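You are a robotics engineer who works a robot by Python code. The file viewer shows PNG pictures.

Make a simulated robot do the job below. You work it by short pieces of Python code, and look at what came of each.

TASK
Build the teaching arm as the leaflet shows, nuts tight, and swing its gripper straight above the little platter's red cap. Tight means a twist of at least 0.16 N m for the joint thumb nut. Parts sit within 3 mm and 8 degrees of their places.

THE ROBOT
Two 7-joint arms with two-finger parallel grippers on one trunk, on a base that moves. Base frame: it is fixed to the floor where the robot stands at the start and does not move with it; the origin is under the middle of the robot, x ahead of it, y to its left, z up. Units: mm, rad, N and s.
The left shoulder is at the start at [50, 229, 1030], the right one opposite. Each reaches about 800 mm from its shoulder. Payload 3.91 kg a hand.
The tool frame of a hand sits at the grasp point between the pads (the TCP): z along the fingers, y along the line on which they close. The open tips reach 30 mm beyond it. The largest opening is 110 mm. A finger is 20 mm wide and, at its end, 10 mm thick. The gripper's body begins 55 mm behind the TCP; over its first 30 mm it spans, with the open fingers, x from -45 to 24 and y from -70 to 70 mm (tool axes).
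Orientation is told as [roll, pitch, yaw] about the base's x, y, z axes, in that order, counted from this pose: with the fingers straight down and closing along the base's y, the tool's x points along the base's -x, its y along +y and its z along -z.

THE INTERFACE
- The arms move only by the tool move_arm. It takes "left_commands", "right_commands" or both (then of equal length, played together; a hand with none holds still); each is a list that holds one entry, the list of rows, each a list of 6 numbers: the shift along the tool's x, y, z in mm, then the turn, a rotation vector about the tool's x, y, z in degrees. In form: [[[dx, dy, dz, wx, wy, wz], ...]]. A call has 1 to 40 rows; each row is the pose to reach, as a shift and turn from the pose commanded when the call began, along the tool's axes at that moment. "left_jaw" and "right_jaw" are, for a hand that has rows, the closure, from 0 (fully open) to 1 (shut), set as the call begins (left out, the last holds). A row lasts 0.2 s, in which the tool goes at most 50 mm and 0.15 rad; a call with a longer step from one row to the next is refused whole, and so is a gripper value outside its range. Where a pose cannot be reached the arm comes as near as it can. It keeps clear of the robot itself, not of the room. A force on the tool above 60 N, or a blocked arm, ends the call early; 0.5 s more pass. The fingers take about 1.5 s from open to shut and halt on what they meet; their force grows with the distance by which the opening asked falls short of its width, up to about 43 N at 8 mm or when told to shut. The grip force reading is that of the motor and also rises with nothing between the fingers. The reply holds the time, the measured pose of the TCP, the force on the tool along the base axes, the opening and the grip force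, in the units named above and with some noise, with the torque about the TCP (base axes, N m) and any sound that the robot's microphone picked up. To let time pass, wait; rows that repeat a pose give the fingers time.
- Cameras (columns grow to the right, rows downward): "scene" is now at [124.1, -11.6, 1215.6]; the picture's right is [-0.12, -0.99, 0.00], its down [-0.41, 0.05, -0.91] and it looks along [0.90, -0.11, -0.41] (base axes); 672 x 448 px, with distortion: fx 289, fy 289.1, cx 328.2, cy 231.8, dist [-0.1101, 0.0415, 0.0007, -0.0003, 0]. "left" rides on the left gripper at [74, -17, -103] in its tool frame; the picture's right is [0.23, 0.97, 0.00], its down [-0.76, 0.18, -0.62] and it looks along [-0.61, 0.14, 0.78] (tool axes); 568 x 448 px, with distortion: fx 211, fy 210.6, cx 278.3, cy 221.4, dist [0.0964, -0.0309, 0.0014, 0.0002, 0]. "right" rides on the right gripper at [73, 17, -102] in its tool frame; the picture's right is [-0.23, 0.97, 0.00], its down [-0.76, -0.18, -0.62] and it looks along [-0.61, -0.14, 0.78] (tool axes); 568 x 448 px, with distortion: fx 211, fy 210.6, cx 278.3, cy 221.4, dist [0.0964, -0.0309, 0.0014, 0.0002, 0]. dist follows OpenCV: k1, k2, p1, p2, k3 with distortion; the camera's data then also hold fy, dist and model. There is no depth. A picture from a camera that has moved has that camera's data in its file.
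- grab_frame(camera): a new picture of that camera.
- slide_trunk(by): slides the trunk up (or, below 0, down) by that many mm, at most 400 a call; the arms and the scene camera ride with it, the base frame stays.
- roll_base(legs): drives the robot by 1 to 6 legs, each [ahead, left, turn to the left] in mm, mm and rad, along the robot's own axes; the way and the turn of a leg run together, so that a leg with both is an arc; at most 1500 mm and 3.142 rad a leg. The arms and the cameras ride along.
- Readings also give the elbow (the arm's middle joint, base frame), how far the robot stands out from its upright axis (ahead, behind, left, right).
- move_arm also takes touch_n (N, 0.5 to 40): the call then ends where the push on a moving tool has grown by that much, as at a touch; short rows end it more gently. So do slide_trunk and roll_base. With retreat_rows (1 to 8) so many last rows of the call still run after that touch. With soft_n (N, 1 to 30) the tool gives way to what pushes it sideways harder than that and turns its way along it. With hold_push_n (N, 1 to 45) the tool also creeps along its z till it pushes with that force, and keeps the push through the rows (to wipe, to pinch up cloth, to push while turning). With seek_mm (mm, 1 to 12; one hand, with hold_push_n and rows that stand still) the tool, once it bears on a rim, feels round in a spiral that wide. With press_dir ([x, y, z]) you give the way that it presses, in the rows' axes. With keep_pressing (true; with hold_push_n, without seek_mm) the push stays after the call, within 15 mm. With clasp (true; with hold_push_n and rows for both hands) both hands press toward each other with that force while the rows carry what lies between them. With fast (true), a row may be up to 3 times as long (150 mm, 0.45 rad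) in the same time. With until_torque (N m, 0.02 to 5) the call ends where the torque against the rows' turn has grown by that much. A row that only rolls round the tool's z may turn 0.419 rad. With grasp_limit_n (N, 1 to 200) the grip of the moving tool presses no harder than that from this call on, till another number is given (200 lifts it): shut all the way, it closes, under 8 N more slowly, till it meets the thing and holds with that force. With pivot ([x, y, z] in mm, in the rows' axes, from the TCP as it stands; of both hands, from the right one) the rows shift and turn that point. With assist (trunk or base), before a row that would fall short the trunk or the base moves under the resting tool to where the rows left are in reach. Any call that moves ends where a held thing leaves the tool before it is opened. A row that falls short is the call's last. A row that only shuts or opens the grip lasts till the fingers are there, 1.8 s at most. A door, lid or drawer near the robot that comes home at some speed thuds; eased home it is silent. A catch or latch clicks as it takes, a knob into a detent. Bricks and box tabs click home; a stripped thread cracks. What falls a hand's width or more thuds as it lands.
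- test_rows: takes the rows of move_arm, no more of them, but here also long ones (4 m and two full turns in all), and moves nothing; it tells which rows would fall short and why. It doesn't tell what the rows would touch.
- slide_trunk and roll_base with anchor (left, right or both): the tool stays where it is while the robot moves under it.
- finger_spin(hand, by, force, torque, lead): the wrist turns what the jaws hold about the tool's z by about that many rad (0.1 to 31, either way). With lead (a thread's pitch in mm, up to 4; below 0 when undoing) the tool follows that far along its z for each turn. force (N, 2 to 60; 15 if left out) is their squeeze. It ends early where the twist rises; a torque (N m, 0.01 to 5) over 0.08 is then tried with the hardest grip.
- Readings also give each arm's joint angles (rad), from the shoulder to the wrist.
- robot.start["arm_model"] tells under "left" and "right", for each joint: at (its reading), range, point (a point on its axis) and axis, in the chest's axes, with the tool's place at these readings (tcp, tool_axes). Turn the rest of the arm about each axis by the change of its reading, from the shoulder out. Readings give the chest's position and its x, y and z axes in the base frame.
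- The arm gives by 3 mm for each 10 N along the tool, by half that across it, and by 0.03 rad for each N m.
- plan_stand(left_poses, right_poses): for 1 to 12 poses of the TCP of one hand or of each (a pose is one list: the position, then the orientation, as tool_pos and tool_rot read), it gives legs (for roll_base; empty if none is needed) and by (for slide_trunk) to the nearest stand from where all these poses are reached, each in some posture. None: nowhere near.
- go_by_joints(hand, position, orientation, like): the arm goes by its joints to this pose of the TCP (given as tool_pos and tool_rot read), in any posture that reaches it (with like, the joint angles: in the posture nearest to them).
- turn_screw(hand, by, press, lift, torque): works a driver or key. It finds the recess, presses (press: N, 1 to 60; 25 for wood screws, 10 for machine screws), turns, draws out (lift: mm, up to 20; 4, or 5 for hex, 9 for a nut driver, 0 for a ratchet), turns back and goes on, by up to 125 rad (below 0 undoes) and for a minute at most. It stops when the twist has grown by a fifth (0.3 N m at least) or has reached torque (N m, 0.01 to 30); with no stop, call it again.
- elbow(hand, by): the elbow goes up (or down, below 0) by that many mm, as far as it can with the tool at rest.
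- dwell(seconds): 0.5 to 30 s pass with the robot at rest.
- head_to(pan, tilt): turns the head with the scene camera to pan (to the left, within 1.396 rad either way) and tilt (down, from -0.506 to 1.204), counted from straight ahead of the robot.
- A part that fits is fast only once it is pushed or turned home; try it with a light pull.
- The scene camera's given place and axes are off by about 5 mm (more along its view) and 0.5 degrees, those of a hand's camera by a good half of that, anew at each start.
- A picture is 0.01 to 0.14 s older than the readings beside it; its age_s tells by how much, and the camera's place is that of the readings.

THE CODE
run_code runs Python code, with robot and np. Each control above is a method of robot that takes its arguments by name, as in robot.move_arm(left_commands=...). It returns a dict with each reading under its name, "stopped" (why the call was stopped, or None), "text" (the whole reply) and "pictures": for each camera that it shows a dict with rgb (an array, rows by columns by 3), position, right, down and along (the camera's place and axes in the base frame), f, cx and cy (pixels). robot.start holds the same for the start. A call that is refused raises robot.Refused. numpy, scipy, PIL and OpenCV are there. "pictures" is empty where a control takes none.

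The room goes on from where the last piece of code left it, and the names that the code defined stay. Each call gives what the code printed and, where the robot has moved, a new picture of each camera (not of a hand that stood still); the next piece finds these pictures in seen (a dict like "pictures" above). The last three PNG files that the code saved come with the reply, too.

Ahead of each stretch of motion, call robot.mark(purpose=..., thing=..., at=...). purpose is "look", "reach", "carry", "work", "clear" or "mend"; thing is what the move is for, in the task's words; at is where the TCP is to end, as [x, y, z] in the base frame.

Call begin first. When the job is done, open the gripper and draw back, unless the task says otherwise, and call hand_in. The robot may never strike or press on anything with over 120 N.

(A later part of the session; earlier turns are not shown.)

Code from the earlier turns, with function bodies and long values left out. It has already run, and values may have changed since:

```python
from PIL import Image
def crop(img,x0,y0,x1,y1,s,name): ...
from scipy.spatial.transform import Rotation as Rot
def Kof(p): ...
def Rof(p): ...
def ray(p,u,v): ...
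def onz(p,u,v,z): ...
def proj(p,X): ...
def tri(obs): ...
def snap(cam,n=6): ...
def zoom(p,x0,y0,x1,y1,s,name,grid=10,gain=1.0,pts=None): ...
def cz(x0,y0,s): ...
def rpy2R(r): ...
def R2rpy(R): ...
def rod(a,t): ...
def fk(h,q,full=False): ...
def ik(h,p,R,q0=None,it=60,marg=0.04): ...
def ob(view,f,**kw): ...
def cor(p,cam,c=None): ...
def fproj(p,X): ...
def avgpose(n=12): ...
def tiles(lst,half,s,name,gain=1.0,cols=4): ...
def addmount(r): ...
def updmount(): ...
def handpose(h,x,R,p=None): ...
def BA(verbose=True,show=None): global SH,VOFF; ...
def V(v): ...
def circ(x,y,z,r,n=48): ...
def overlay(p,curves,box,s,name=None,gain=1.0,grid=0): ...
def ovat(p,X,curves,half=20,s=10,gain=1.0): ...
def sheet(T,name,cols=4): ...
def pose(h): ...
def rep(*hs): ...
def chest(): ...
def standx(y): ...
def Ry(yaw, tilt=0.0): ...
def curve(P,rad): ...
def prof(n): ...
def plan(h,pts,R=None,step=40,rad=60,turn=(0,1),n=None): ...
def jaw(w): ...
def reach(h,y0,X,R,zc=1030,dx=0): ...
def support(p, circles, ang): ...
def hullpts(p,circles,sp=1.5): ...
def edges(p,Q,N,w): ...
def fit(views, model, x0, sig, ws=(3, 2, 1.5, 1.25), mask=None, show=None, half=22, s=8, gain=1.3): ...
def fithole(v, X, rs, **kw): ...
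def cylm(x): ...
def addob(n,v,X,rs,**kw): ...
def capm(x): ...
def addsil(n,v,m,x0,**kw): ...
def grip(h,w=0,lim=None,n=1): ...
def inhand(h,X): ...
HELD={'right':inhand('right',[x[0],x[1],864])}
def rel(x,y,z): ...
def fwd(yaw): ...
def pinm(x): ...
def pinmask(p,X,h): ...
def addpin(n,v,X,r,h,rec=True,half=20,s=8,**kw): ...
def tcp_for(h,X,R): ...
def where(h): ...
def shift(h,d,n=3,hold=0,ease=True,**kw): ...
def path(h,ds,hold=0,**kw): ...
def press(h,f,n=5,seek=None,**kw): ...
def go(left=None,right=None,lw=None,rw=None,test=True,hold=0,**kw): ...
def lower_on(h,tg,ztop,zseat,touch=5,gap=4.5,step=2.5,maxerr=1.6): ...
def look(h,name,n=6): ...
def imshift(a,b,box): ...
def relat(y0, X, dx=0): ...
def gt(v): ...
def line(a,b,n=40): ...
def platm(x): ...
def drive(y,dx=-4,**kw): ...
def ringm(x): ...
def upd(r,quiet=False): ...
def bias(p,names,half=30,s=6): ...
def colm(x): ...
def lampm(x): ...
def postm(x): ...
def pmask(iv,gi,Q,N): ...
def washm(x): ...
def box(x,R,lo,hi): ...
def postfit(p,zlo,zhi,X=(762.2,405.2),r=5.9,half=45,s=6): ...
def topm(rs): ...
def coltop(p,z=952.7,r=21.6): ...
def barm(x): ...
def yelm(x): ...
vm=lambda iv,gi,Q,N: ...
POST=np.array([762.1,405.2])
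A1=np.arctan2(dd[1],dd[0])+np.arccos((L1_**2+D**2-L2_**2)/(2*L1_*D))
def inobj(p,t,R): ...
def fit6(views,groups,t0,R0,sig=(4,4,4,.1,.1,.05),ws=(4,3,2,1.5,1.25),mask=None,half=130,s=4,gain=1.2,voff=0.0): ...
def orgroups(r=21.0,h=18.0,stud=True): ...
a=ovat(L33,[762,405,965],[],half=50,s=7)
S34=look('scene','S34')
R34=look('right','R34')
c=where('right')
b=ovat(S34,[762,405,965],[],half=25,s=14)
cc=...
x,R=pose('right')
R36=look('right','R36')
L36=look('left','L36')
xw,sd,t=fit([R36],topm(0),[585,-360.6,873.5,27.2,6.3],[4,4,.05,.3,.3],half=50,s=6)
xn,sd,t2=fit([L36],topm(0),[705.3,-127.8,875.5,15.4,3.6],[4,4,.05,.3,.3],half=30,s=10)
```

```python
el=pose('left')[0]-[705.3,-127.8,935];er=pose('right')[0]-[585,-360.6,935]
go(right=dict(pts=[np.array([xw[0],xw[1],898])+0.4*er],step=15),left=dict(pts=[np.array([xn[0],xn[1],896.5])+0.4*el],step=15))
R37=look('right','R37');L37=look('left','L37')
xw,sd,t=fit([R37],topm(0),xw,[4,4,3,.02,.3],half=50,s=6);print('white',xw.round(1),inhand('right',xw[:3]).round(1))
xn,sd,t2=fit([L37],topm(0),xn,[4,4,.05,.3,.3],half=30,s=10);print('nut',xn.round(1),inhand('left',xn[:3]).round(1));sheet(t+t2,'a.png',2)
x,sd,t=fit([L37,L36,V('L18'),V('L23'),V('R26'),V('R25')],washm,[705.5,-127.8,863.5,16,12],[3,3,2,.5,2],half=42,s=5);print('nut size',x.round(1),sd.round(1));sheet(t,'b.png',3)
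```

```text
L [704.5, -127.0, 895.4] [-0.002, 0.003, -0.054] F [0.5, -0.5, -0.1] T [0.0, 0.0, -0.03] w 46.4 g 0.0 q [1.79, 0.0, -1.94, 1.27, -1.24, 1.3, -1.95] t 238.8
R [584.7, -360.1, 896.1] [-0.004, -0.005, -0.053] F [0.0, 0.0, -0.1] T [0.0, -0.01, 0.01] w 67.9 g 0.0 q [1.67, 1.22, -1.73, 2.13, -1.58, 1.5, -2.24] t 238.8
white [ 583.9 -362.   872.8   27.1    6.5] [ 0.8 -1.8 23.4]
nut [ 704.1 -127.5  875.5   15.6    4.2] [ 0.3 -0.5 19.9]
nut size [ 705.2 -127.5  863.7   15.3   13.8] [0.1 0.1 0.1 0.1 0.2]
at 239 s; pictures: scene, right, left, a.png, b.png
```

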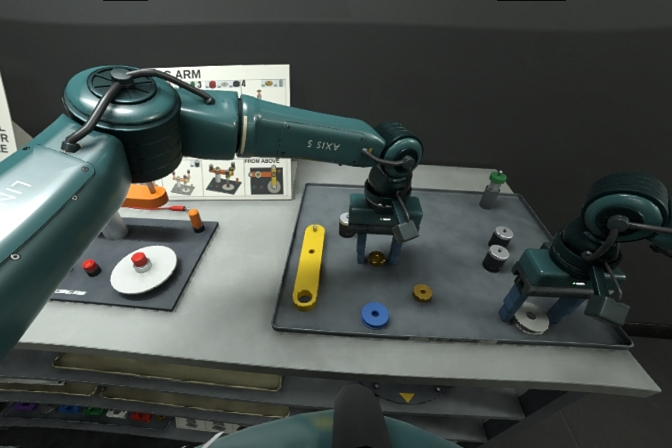

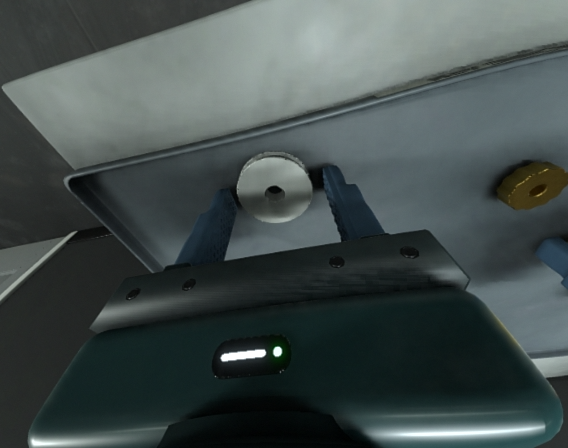

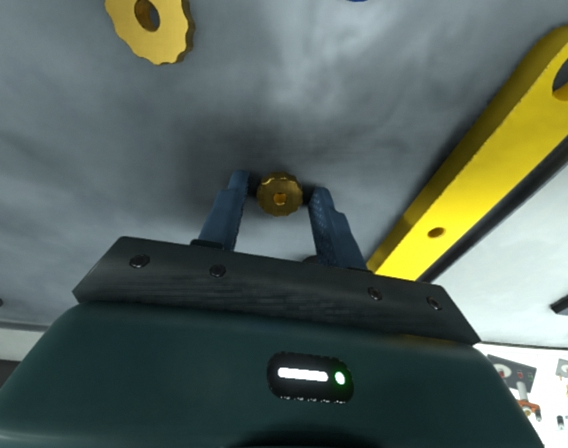

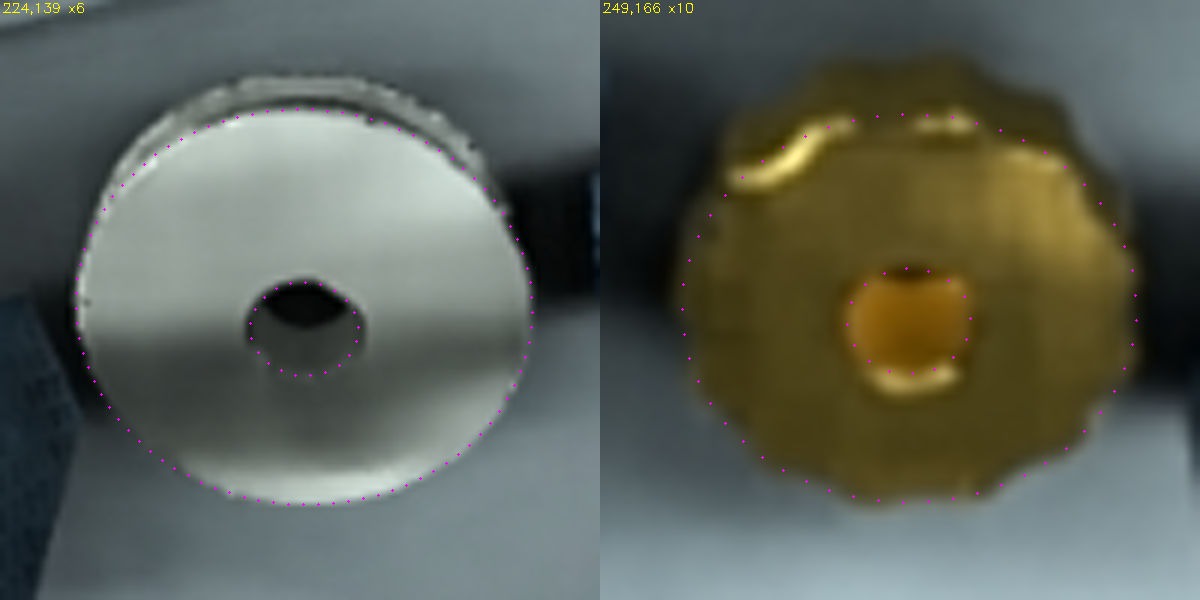

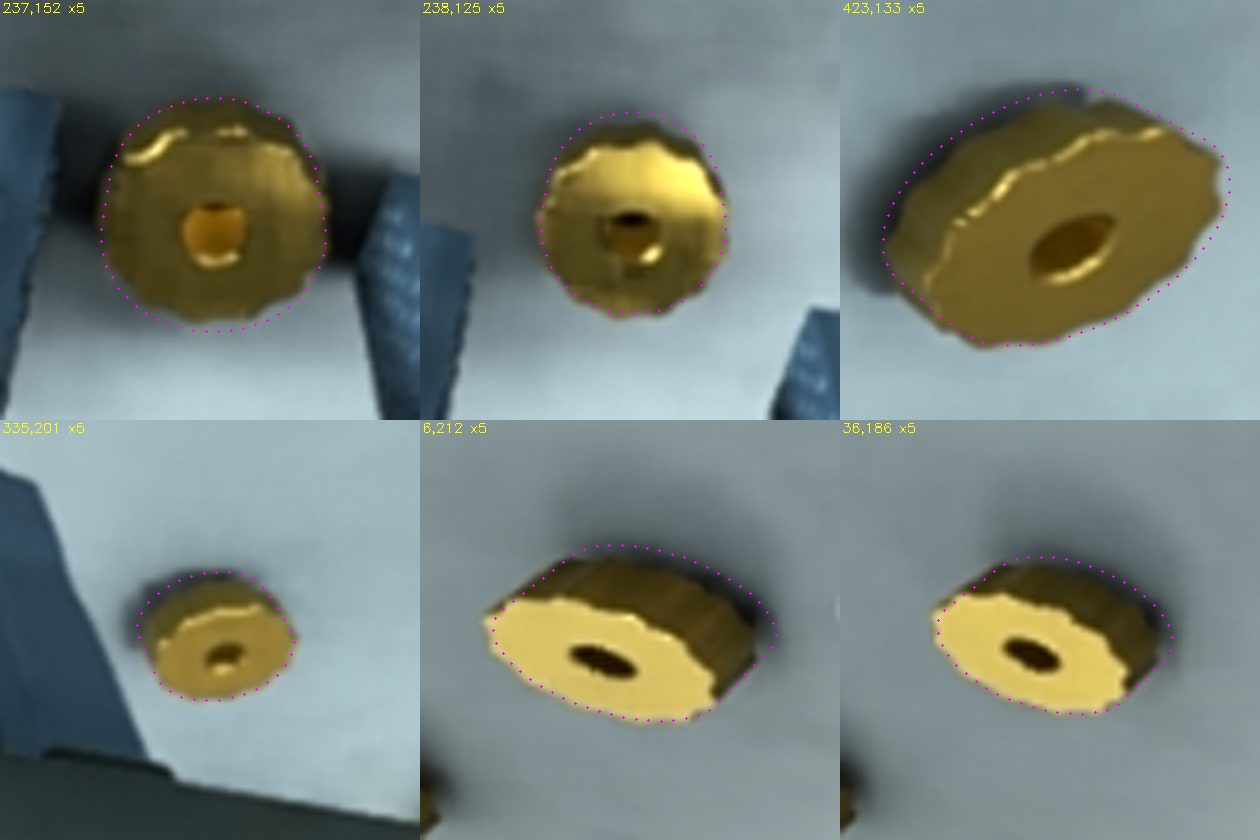

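```python
upd(robot.move_arm(left_commands=[[[0,0,-0.8,0,0,0]]*7],right_commands=[[[0.4,-1.0,2.2,0,0,0]]*7],left_jaw=1.0,right_jaw=1.0,grasp_limit_n=30));rep()
R38=look('right','R38');L38=look('left','L38')
xw,sd,t=fit([R38],topm(0),xw,[4,4,3,.02,.3],half=50,s=6);print('white',xw.round(1),inhand('right',xw[:3]).round(1))
xn,sd,t2=fit([L38],topm(0),[xn[0],xn[1],876,15.6,4.2],[4,4,.05,.3,.3],half=30,s=10);print('nut',xn.round(1),inhand('left',xn[:3]).round(1));sheet(t+t2,'a.png',2)
HELD['right']=inhand('right',[xw[0],xw[1],xw[2]-10]);HELD['left']=inhand('left',[xn[0],xn[1],863.5]);print(HELD)
```

```text
L [705.3, -126.8, 895.8] [-0.002, 0.003, -0.054] F [-0.3, -0.3, 0.4] T [0.0, 0.0, -0.01] w 30.9 g 25.3 q [1.79, 0.0, -1.94, 1.27, -1.24, 1.3, -1.95] t 240.2
R [585.8, -359.8, 894.6] [-0.004, -0.005, -0.053] F [0.7, -0.9, -0.2] T [0.0, -0.01, -0.01] w 52.9 g 28.9 q [1.66, 1.22, -1.73, 2.13, -1.59, 1.49, -2.24] t 240.2
white [ 585.3 -360.3  873.8   27.1    6.4] [ 0.6 -0.4 20.8]
nut [ 704.4 -127.   876.    15.4    4.2] [ 0.8 -0.2 19.8]
{'right': array([ 0.64498378, -0.39224667, 30.83228763]), 'left': array([ 0.76513123, -0.22488984, 32.30295514])}
at 240 s; pictures: scene, right, left, a.png
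```

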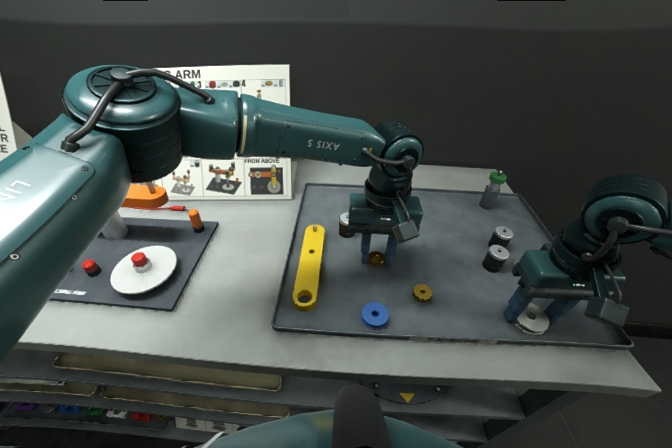

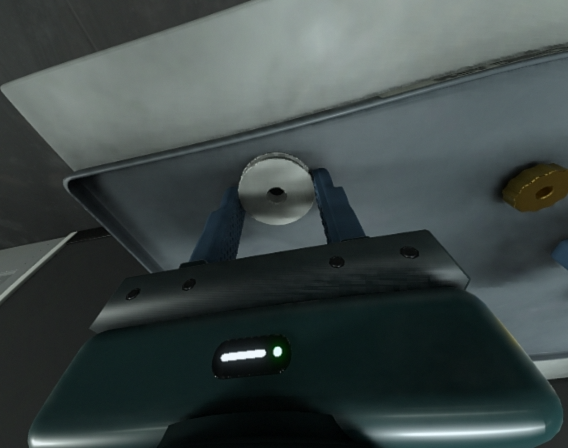

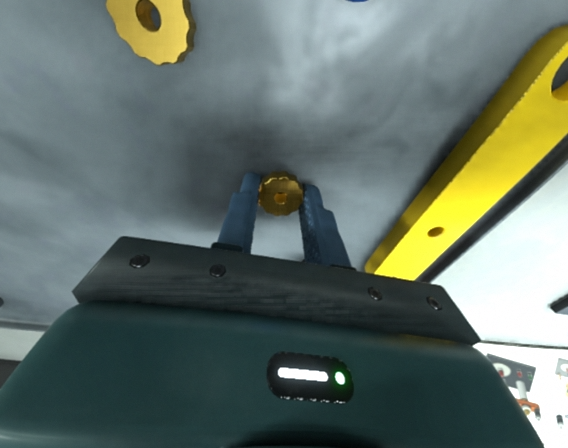

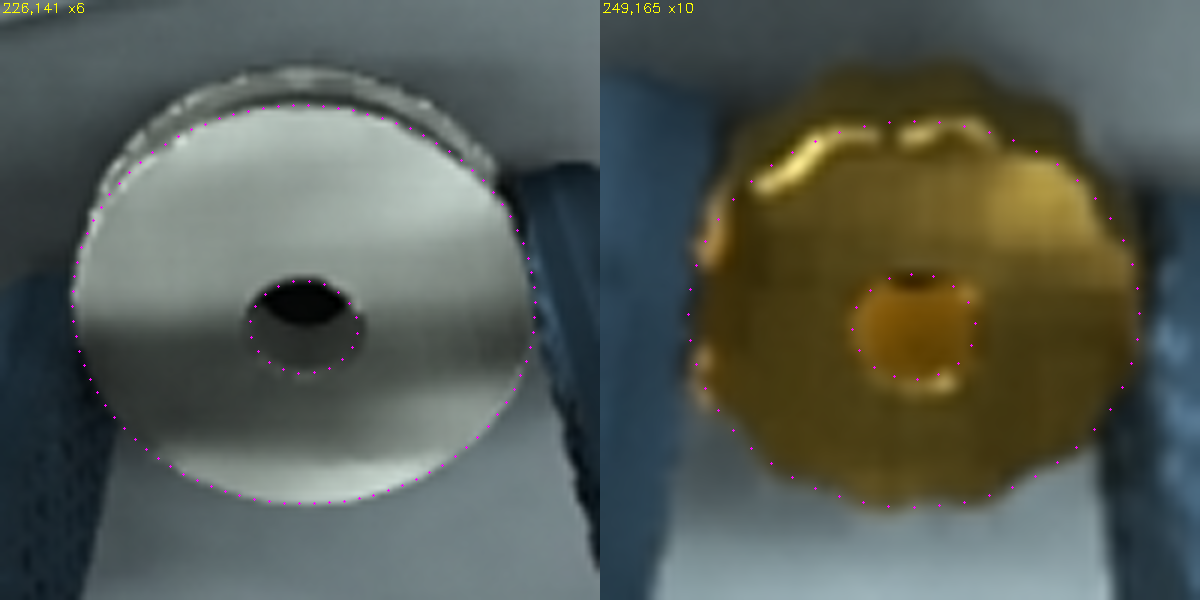

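```python
Rr=Ry(-0.25);p=tcp_for('right',[*POST,1062],Rr)
robot.mark(purpose='carry',thing='white pulley and brass thumb nut',at=(p-[0,0,82]).round().tolist())
xr,_=pose('right');xl,_=pose('left')
go(right=dict(pts=[xr+[0,0,150],relat(350,p,-4)],R=Rr,delay=5),left=dict(pts=[xl+[0,0,140],rel(370,360,1100)],R=Ry(-0.06)))
drive(350);print(where('right'))
R39=look('right','R39');S39=look('scene','S39');L39=look('left','L39');gt('R39')
c=where('right');w=[circ(*(c+[0,0,10]),27.1),circ(762.1,405.2,1004,3),circ(762.1,405.2,992,6),circ(762.1,405.2,980,6.4)]
Image.fromarray(ovat(R39,[762,405,1020],w,half=60,s=8)).save('a.png')
t2,Ro,sd,tt,vo=fit6([S39,L39],orgroups(),np.array([*POST,961.5]),Rot.from_euler('z',A1).as_matrix(),sig=(1,1,3,.02,.05,.1),ws=(6,4,3,2,1.5,1.25),mask=lambda iv,gi,Q,N:np.full(len(Q),gi not in(1,3)),s=5,half=90,voff=1.5);print('link',t2.round(1),Rot.from_matrix(Ro).as_euler('xyz').round(3),sd.round(3));sheet(tt,'b.png',2)
```

```text
L [615.4, 291.0, 1102.0] [0.0, 0.001, -0.056] F [0.2, 0.0, -0.2] T [0.01, 0.01, -0.03] w 30.9 g 25.3 q [2.32, 1.25, -1.81, 1.88, -1.2, 1.94, -2.47] t 245.0
R [742.4, 0.0, 1093.6] [-0.002, 0.004, -0.248] F [-0.3, 0.9, 0.5] T [0.03, -0.01, 0.03] w 52.9 g 28.1 q [1.95, -0.18, -1.56, 0.75, -1.26, 1.8, -1.98] t 245.0
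    left part at [ 614.6  290.8 1069.7]
    right part at [ 7.4150e+02 -3.0000e-01  1.0628e+03]
base [246.0, 350.6, 1099.3] [0.9991, -0.0414, -0.0001]
[ 758.66229509  406.29407703 1062.57053896]
R39 given-tool [-1.8  1.9 -1. ] [-1.   0.1 -1.7]
link [761.7 403.8 964.2] [ 0.014  0.033 -1.635] [0.185 0.637 0.463 0.012 0.006 0.006]
at 249 s; pictures: scene, right, left, a.png, b.png
```

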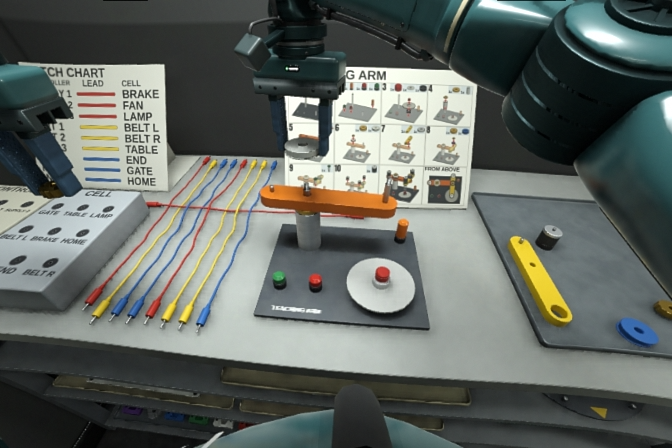

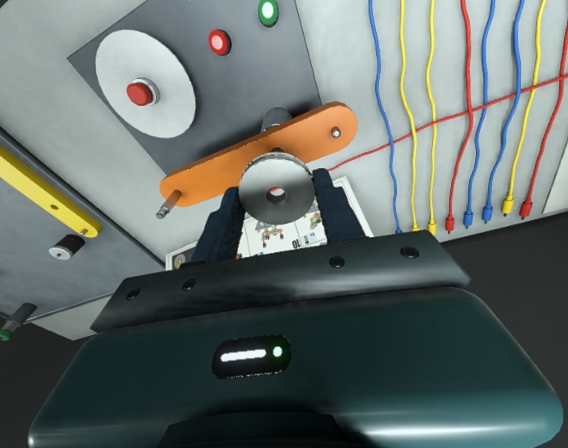

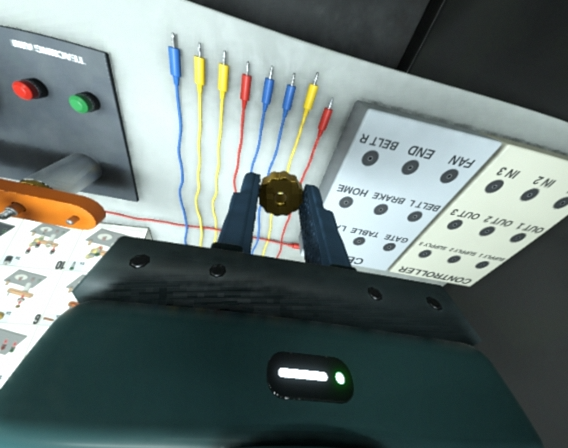

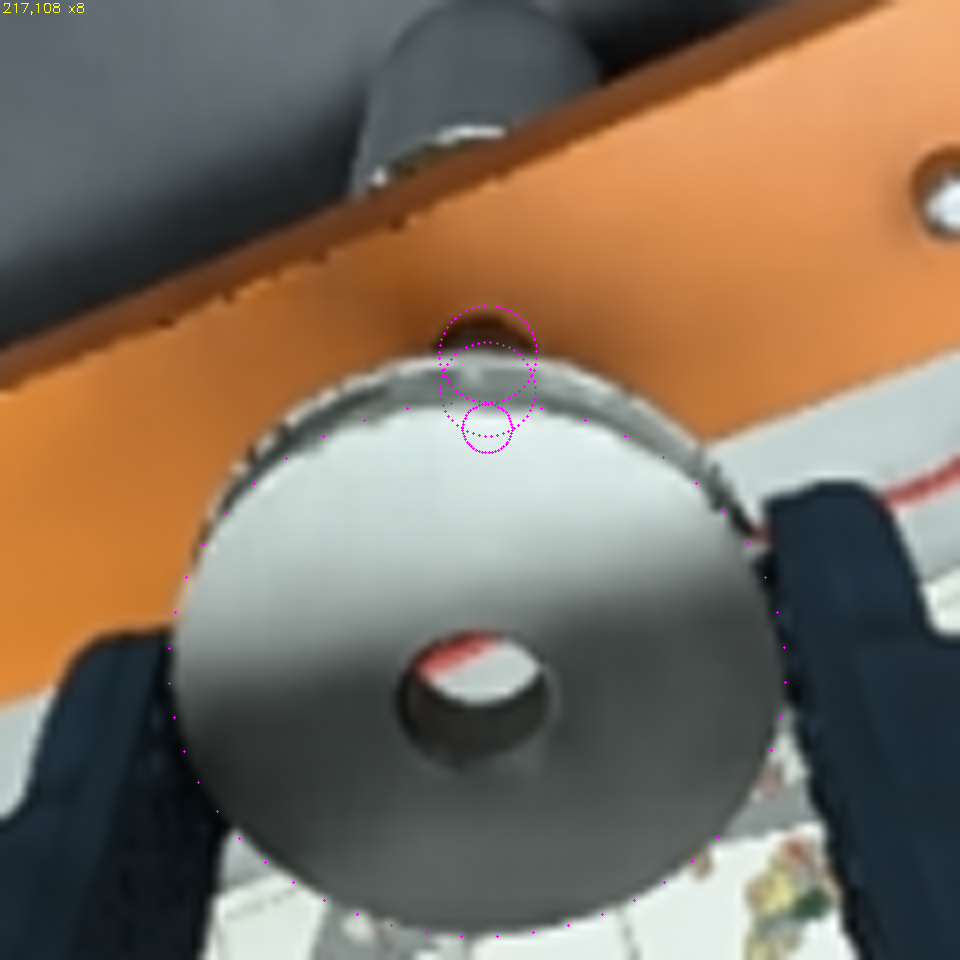

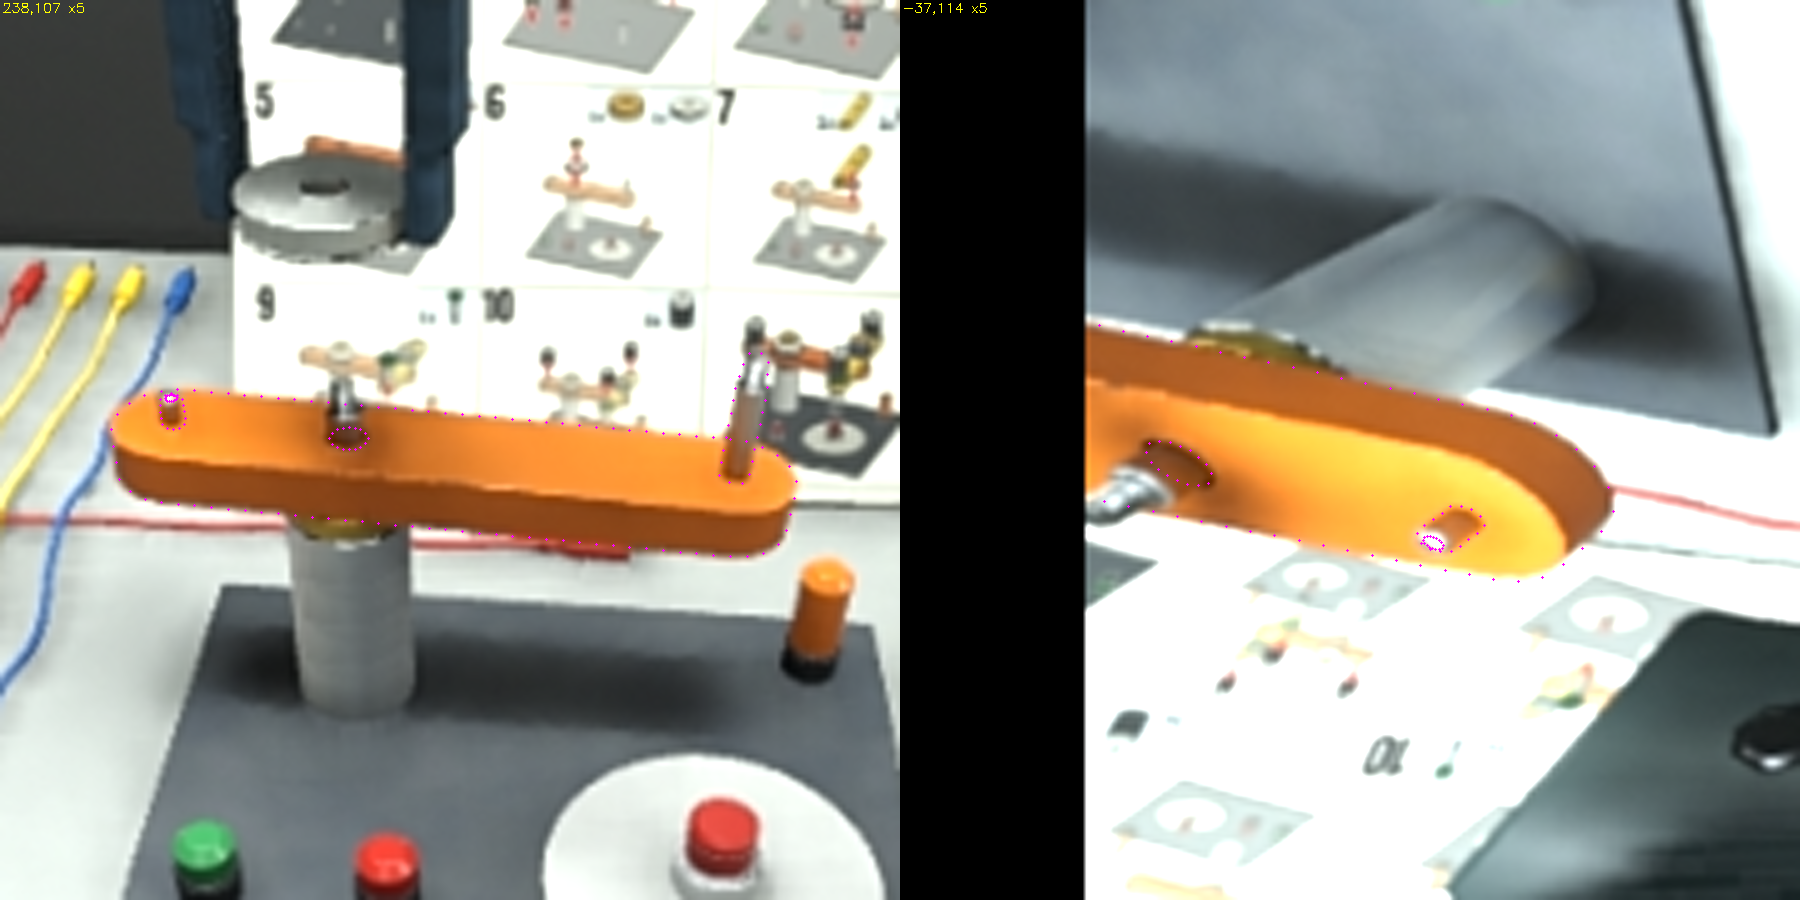

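```python
T=bias(R39,['red','green'])
def notpart(p,c,r): 
    u=fproj(p,c)[0];rr=np.linalg.norm(fproj(p,circ(*c,r))-u,axis=1).max()
    return lambda Q:(np.linalg.norm(Q-u,axis=1)>rr+4)&(Q[:,1]<235)&~((Q[:,0]>222)&(Q[:,0]<338)&(Q[:,1]>165))
npart=notpart(R39,where('right'),27)
t3,Ro3,sd,tt,vo=fit6([R39],orgroups(),np.array([*POST,963.0]),Ro,sig=(3,3,.5,.01,.01,.02),mask=lambda iv,gi,Q,N:npart(Q)*(gi not in (1,)),s=4,half=120);print('link',t3.round(1),Rot.from_matrix(Ro3).as_euler('xyz').round(3),sd.round(3),(t3+Ro3[:,2]*9).round(1));sheet(tt,'a.png',1)
```

```text
red [ 1.6 -0.1] [0.1 0.2]
  green [1.3 0. ] [0.2 0.1]
link [763.5 404.7 963.9] [ 0.02   0.019 -1.636] [0.129 0.154 0.328 0.004 0.003 0.001] [763.3 404.6 972.9]
at 249 s; pictures: a.png
```

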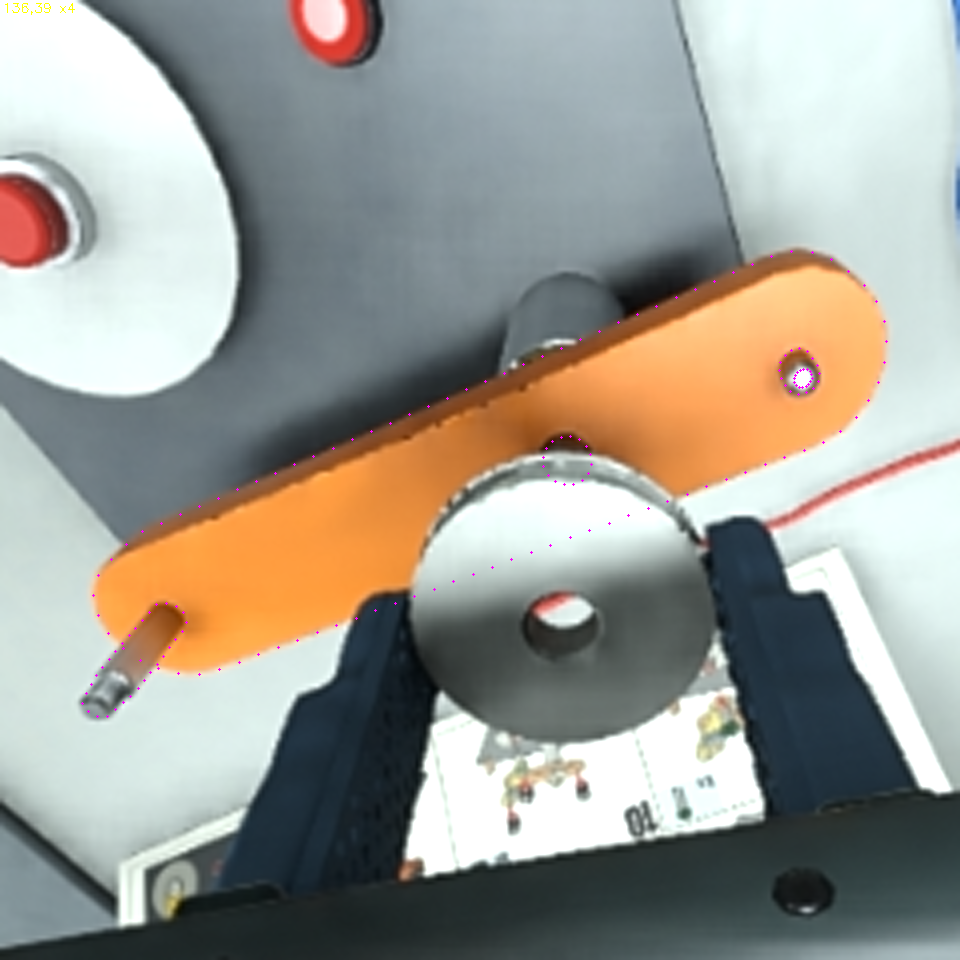

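```python
def slide_on(h,tg,ztop,zseat,touch=8,gap=4.5,step=3.0,soft=2):
    tg=np.array([tg[0],tg[1],0.]);w=where(h)
    if w[2]>ztop+gap+3: shift(h,tg+[0,0,ztop+gap]-w,n=int(np.clip((w[2]-ztop-gap)/8+1,3,8)))
    w=where(h);e=tg-w;e[2]=0;print('err',e.round(1))
    ds=[e+[0,0,-z] for z in np.arange(2,w[2]-zseat+6.5,step)]
    if np.linalg.norm(e)>1.6: ds=[e+[0,0,-0.5]]+ds
    return path(h,ds[:40],touch_n=touch,soft_n=soft)
r=slide_on('right',[763.2,404.9],1005,981)
```

```text
R [762.8, 405.4, 1041.0] [0.0, 0.004, -0.231] F [0.6, -0.1, -0.7] T [-0.02, 0.06, 0.01] w 52.9 g 29.1 q [1.86, -0.14, -1.6, 0.87, -1.3, 1.7, -1.93] t 250.8
   part at [ 762.   405.2 1010.2]
err [ 1.2 -0.3  0. ]
!! stopped in row 12 (right hand): the force on the tool changed by as much as was asked; the commanded pose now lies on the row's line, as far along as the tool got []
R [763.0, 404.3, 1012.9] [0.0, 0.003, -0.233] F [0.4, -0.5, 1.6] T [0.02, 0.0, -0.01] w 52.9 g 28.1 q [1.82, -0.12, -1.62, 0.91, -1.33, 1.66, -1.92] t 253.7
   part at [762.2 404.1 982.1]
at 254 s; pictures: scene, right
```

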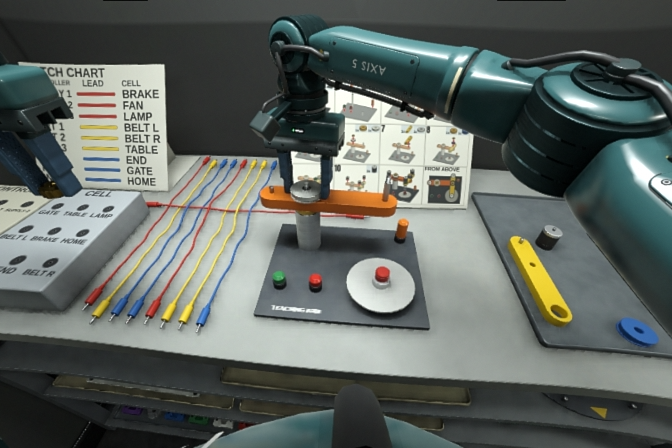

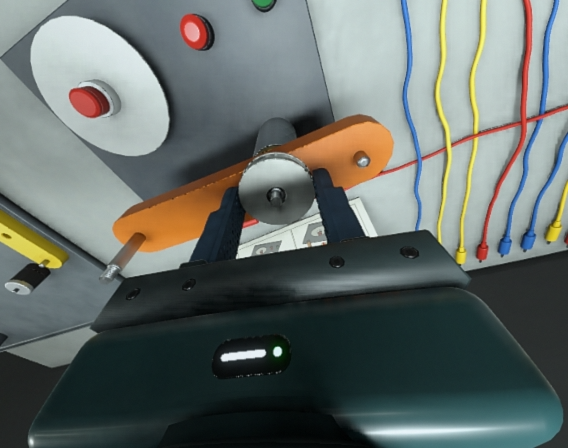

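```python
def plan(h,pts,R=None,step=40,rad=60,turn=(0,1),n=None,spin=0.0):
    x0,R0=pose(h);R=R0 if R is None else R;Rz=lambda a:Rot.from_euler('z',a).as_matrix()
    C,s=curve([x0]+list(pts),rad);rv=Rot.from_matrix(R0.T@Rz(-spin)@R).as_rotvec();ang=np.linalg.norm(R0@rv+[0,0,spin])
    def make(n):
        u=prof(n);X=np.array([np.interp(u*s[-1],s,C[:,k]) for k in range(3)]).T
        w=np.clip((u-turn[0])/(turn[1]-turn[0]),0,1);return X,w
    if n is None:
        for n in range(1,41):
            X,w=make(n)
            if np.linalg.norm(np.diff(np.vstack([x0,X]),axis=0),axis=1).max()<=step and np.diff(np.r_[0,w]).max()*ang<=0.146:break
    X,w=make(n)
    return [[float(a) for a in np.r_[R0.T@(x-x0),np.degrees(Rot.from_matrix(R0.T@Rz(spin*k)@R0@Rot.from_rotvec(rv*k).as_matrix()).as_rotvec())]] for x,k in zip(X,w)]
robot.mark(purpose='clear',thing='white pulley',at=rel(400,-260,1080).round().tolist())
grip('right',66);HELD['right']=None
x,R=pose('right')
go(right=dict(pts=[x+[0,0,85],x+[-70,-100,85],rel(400,-260,1080)],R=Ry(-0.05),rad=40))
Rl=Ry(4.7);p=tcp_for('left',[*POST,1042],Rl)
robot.mark(purpose='carry',thing='brass thumb nut',at=(p-[0,0,39]).round().tolist())
go(left=dict(pts=[p+[-10,25,22],p],R=Rl,spin=4.76))
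L40=look('left','L40');S40=look('scene','S40');gt('L40')
c=where('left');w=[circ(*(c+[0,0,12.5]),15.5),circ(762.1,405.2,1004,3),circ(762.1,405.2,992,27)]
Image.fromarray(ovat(L40,[762,405,1015],w,half=55,s=9)).save('a.png')
```

```text
R [763.1, 404.1, 1013.0] [0.0, 0.003, -0.233] F [0.2, 0.1, 0.4] T [-0.02, -0.01, 0.01] w 65.8 g 0.0 q [1.82, -0.12, -1.62, 0.92, -1.33, 1.66, -1.91] t 254.2
R [631.8, 77.0, 1079.7] [0.004, 0.0, -0.051] F [0.2, 0.1, 0.1] T [0.01, 0.0, 0.01] w 65.9 g 0.2 q [2.0, 1.0, -1.54, 1.9, -1.21, 1.86, -2.18] t 257.3
TEST: left hand would fall short: row 24, 25, 26, 27, 28, 29, 30, 31, 32, 33, 34, 35, 36 (row 24: joint 6, 7 at its end (1 is at the shoulder); short by 4.0 mm and 2.129 rad; another posture of the arm reaches the last pose; with assist the robot looks for a place from which the rows are in reach)
Traceback (most recent call last):
  File "code98", line 20, in <module>
    go(left=dict(pts=[p+[-10,25,22],p],R=Rl,spin=4.76))
    ~~^^^^^^^^^^^^^^^^^^^^^^^^^^^^^^^^^^^^^^^^^^^^^^^^^
  File "code42", line 12, in go
    if test!='force': raise RuntimeError('not moved')
                      ^^^^^^^^^^^^^^^^^^^^^^^^^^^^^^^
RuntimeError: not moved
at 257 s; pictures: scene, right
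```

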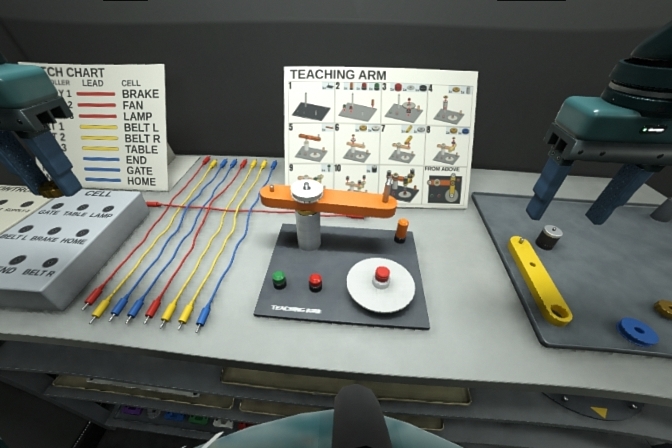

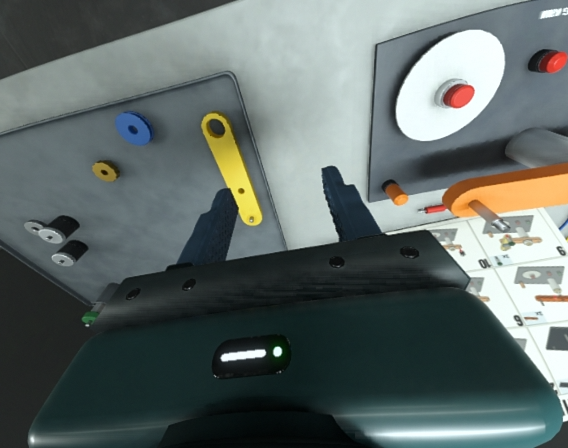

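```python
_plan=plan
def plan(h,pts,**kw):
    rows=_plan(h,pts,**kw);prev=np.zeros(3)
    for r_ in rows:
        v=np.array(r_[3:]);n=np.linalg.norm(v)
        if n>1:
            alt=v*(n-360)/n
            if np.linalg.norm(alt-prev)<np.linalg.norm(v-prev): v=alt
        r_[3:]=[float(a) for a in v];prev=v
    return rows
go(left=dict(pts=[p+[-10,25,22],p],R=Rl,spin=4.76))
L40=look('left','L40');S40=look('scene','S40');gt('L40')
c=where('left');w=[circ(*(c+[0,0,12.5]),15.5),circ(762.1,405.2,1004,3),circ(762.1,405.2,992,27)]
Image.fromarray(ovat(L40,[762,405,1015],w,half=55,s=9)).save('a.png')
```

```text
L [762.1, 403.1, 1074.2] [0.002, 0.002, -1.582] F [-0.1, -0.6, -0.8] T [-0.01, 0.0, 0.01] w 30.9 g 25.5 q [2.3, 0.18, -2.23, 1.27, -0.74, 1.42, 2.37] t 264.9
    left part at [ 761.9  403.9 1041.9]
L40 given-tool [-0.3  0.1  0.8] [ 0.8 -0.1 -0.5]
at 265 s; pictures: scene, left, a.png
```

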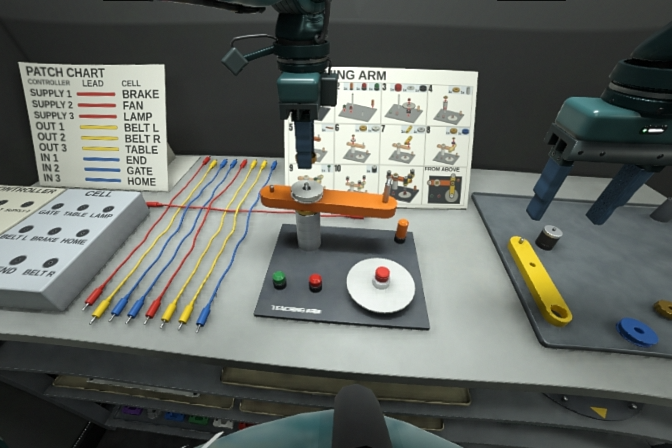

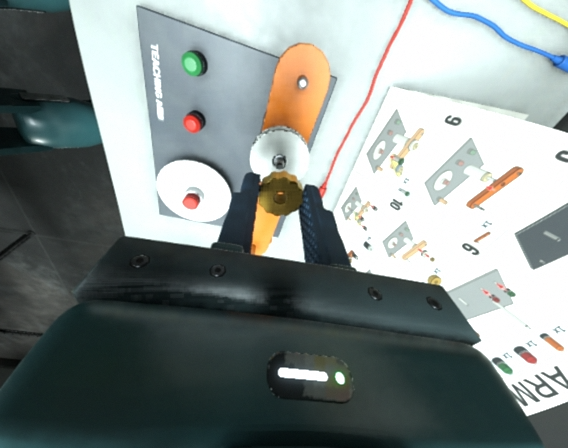

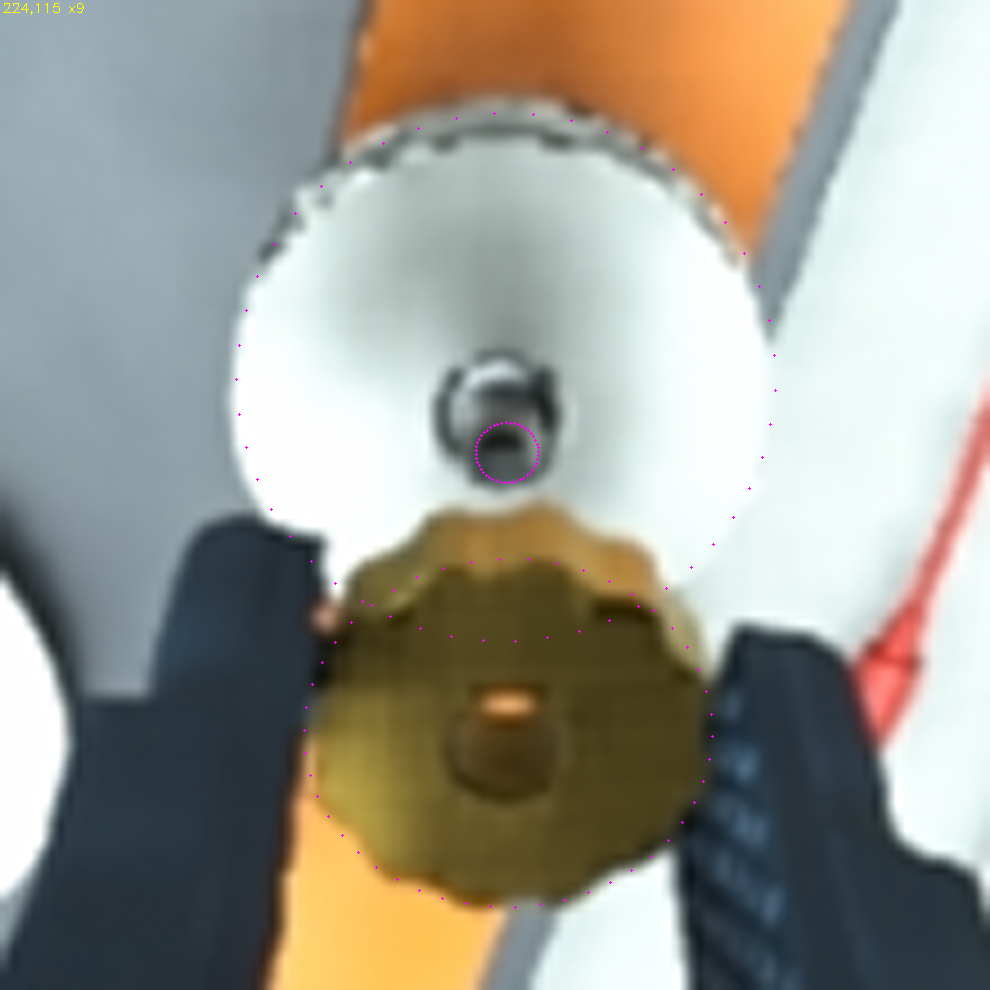

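```python
r=lower_on('left',[761.8,405.4],1005,999,touch=4,step=1.5)
L41=look('left','L41');c=where('left')
Image.fromarray(ovat(L41,c,[circ(762.1,405.2,993,27)],half=55,s=8)).save('a.png')
```

```text
L [762.4, 405.1, 1040.8] [-0.001, 0.0, -1.584] F [-0.1, -0.6, -0.8] T [-0.04, 0.02, 0.01] w 30.9 g 25.7 q [2.22, 0.22, -2.2, 1.32, -0.83, 1.37, 2.42] t 266.3
   part at [ 762.2  405.9 1008.5]
err [-0.4 -0.5  0. ]
!! stopped in row 8 (left hand): the force on the tool changed by as much as was asked; the commanded pose now lies on the row's line, as far along as the tool got []
L [761.6, 404.4, 1034.2] [0.001, 0.0, -1.584] F [1.0, -0.6, 0.7] T [-0.03, 0.03, -0.02] w 30.9 g 26.1 q [2.22, 0.22, -2.2, 1.34, -0.84, 1.35, 2.43] t 268.5
   part at [ 761.4  405.2 1001.9]
at 268 s; pictures: scene, left, a.png
```

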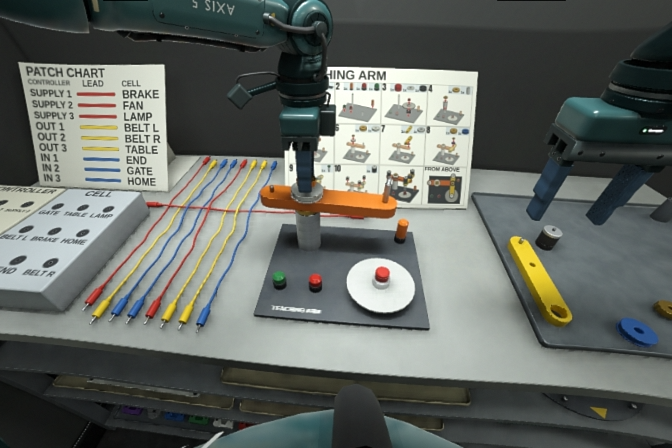

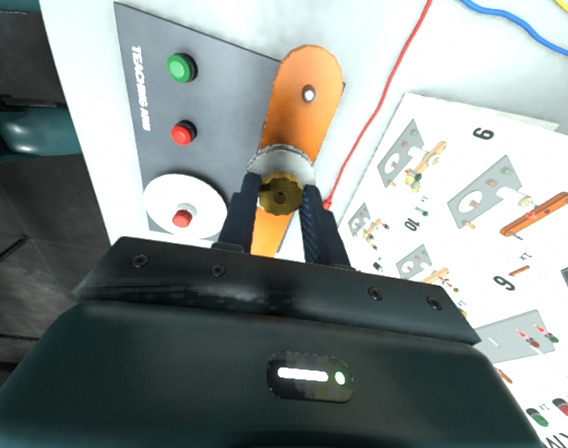

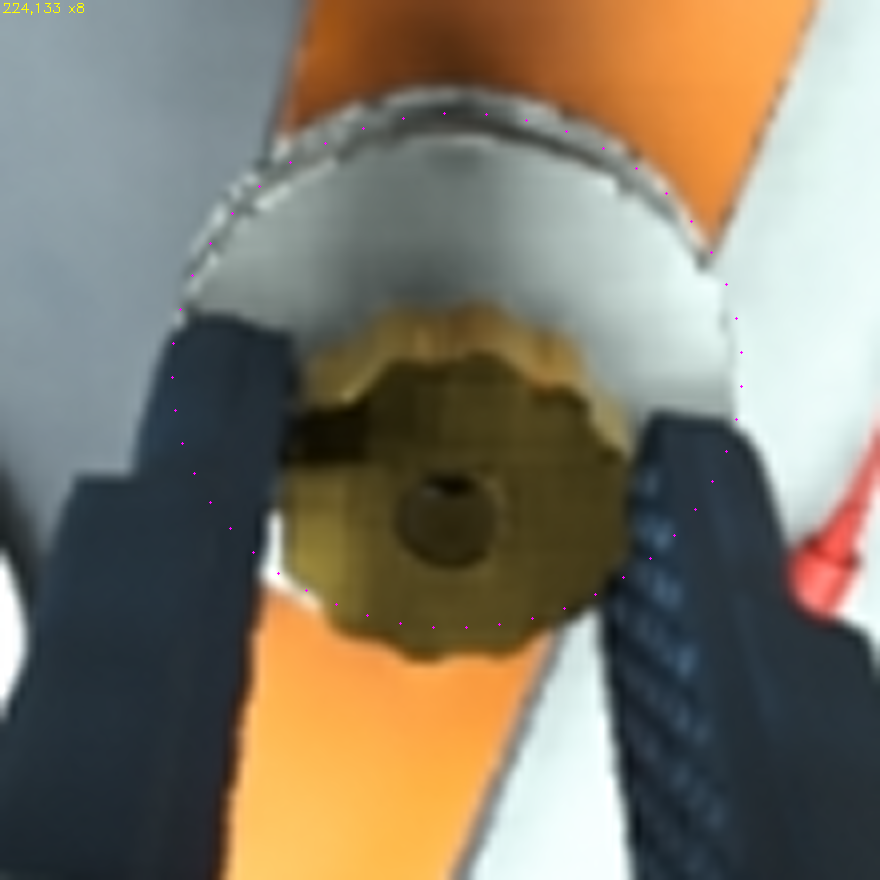

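```python
robot.mark(purpose='work',thing='joint thumb nut on the post',at=[762,404,1026])
def roll(h,ang,per=0.3,**kw):
    n=int(np.ceil(abs(ang)/per));rows=[[0,0,0,0,0,0]]*2+[[0,0,0,0,0,float(np.degrees(ang*(i+1)/n))] for i in range(n)]
    r=upd(robot.move_arm(**{h+'_commands':[rows]},**kw));rep(h)
    if HELD.get(h) is not None: print('   part at',where(h).round(1))
    return r
try: r=roll('left',5.2,hold_push_n=5,soft_n=2,until_torque=0.12,pivot=[0.7,-0.1,0])
except robot.Refused as e:
    print('refused',e)
```

```text
L [762.0, 405.0, 1031.9] [-0.002, -0.005, -0.498] F [1.4, -1.4, 4.3] T [-0.06, 0.04, 0.01] w 31.0 g 25.7 q [1.82, 0.35, -1.56, 1.35, -1.37, 1.72, -2.58] t 272.9
   part at [761.3 405.  999.6]
at 273 s; pictures: scene, left
```

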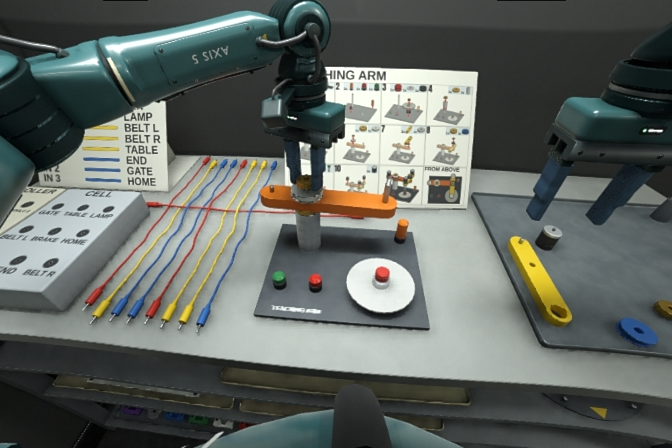

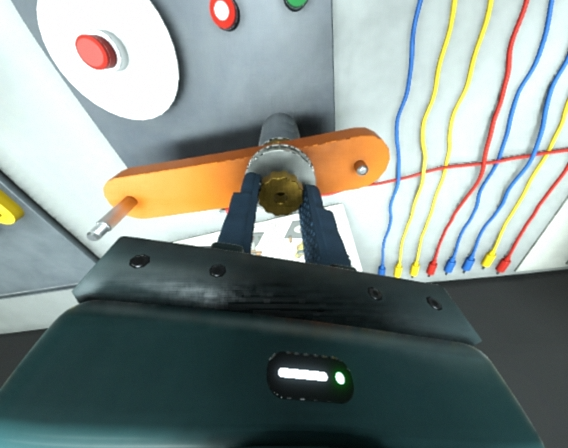

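```python
shift('left',[0,0,3.6],n=2,hold=2)
L42=look('left','L42');Image.fromarray(ovat(L42,where('left'),[],half=45,s=9,gain=1.5)).save('a.png')
```

```text
L [762.1, 405.0, 1031.9] [0.0, 0.0, -0.498] F [-2.0, -2.7, -0.8] T [-0.08, -0.02, 0.02] w 30.9 g 26.0 q [1.82, 0.35, -1.56, 1.34, -1.36, 1.72, -2.59] t 273.8
   part at [761.3 405.2 999.6]
at 274 s; pictures: scene, a.png
```

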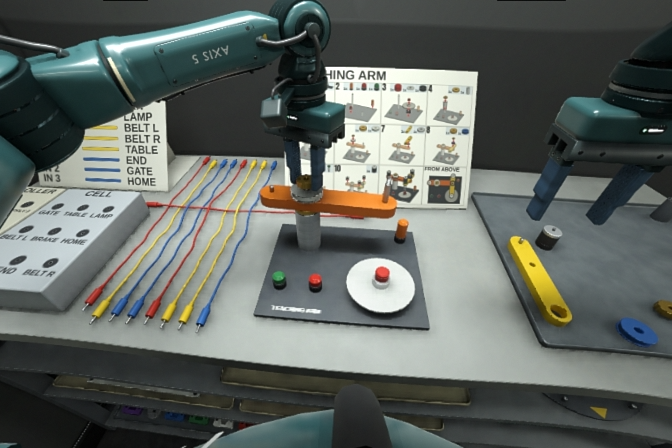

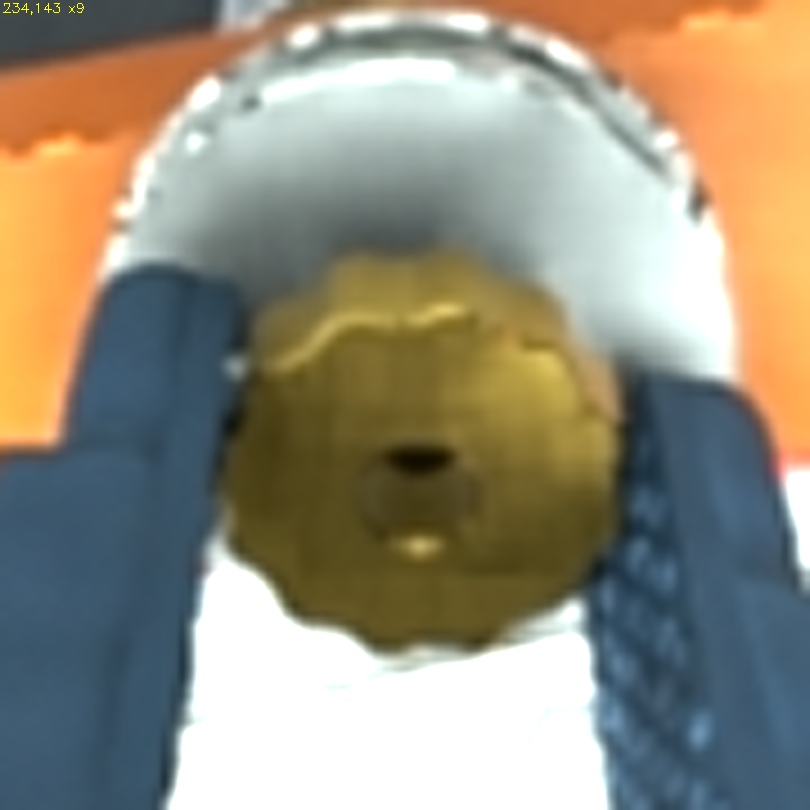

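```python
x,R=pose('left');d=R.T@np.array([-1.0,-0.4,-0.5])
upd(robot.move_arm(left_commands=[[[*map(float,d),0,0,0]]*2],left_jaw=jaw(38)));rep('left')
r=upd(robot.finger_spin(hand='left',by=25,force=15,torque=0.26,lead=2.0));rep('left')
L43=look('left','L43');S43=look('scene','S43')
sheet([ovat(L43,[762,405,1000],[],half=45,s=9,gain=1.3),ovat(S43,[762,405,990],[],half=45,s=9,gain=1.1)],'a.png',2)
```

```text
L [762.1, 405.1, 1031.9] [0.0, 0.0, -0.498] F [-0.3, -0.7, 0.1] T [0.01, 0.01, 0.01] w 37.8 g 0.1 q [1.82, 0.35, -1.55, 1.34, -1.37, 1.72, -2.59] t 274.5
!! None ['fingers rolled: 15.708', 'strokes: 6']
L [761.4, 405.1, 1029.2] [0.006, -0.005, -0.501] F [0.0, -0.7, -0.6] T [-0.01, 0.0, 0.02] w 48.2 g 0.1 q [1.68, 0.34, -1.35, 1.36, -1.53, 1.84, -2.57] t 334.9
at 335 s; pictures: scene, left, a.png
```

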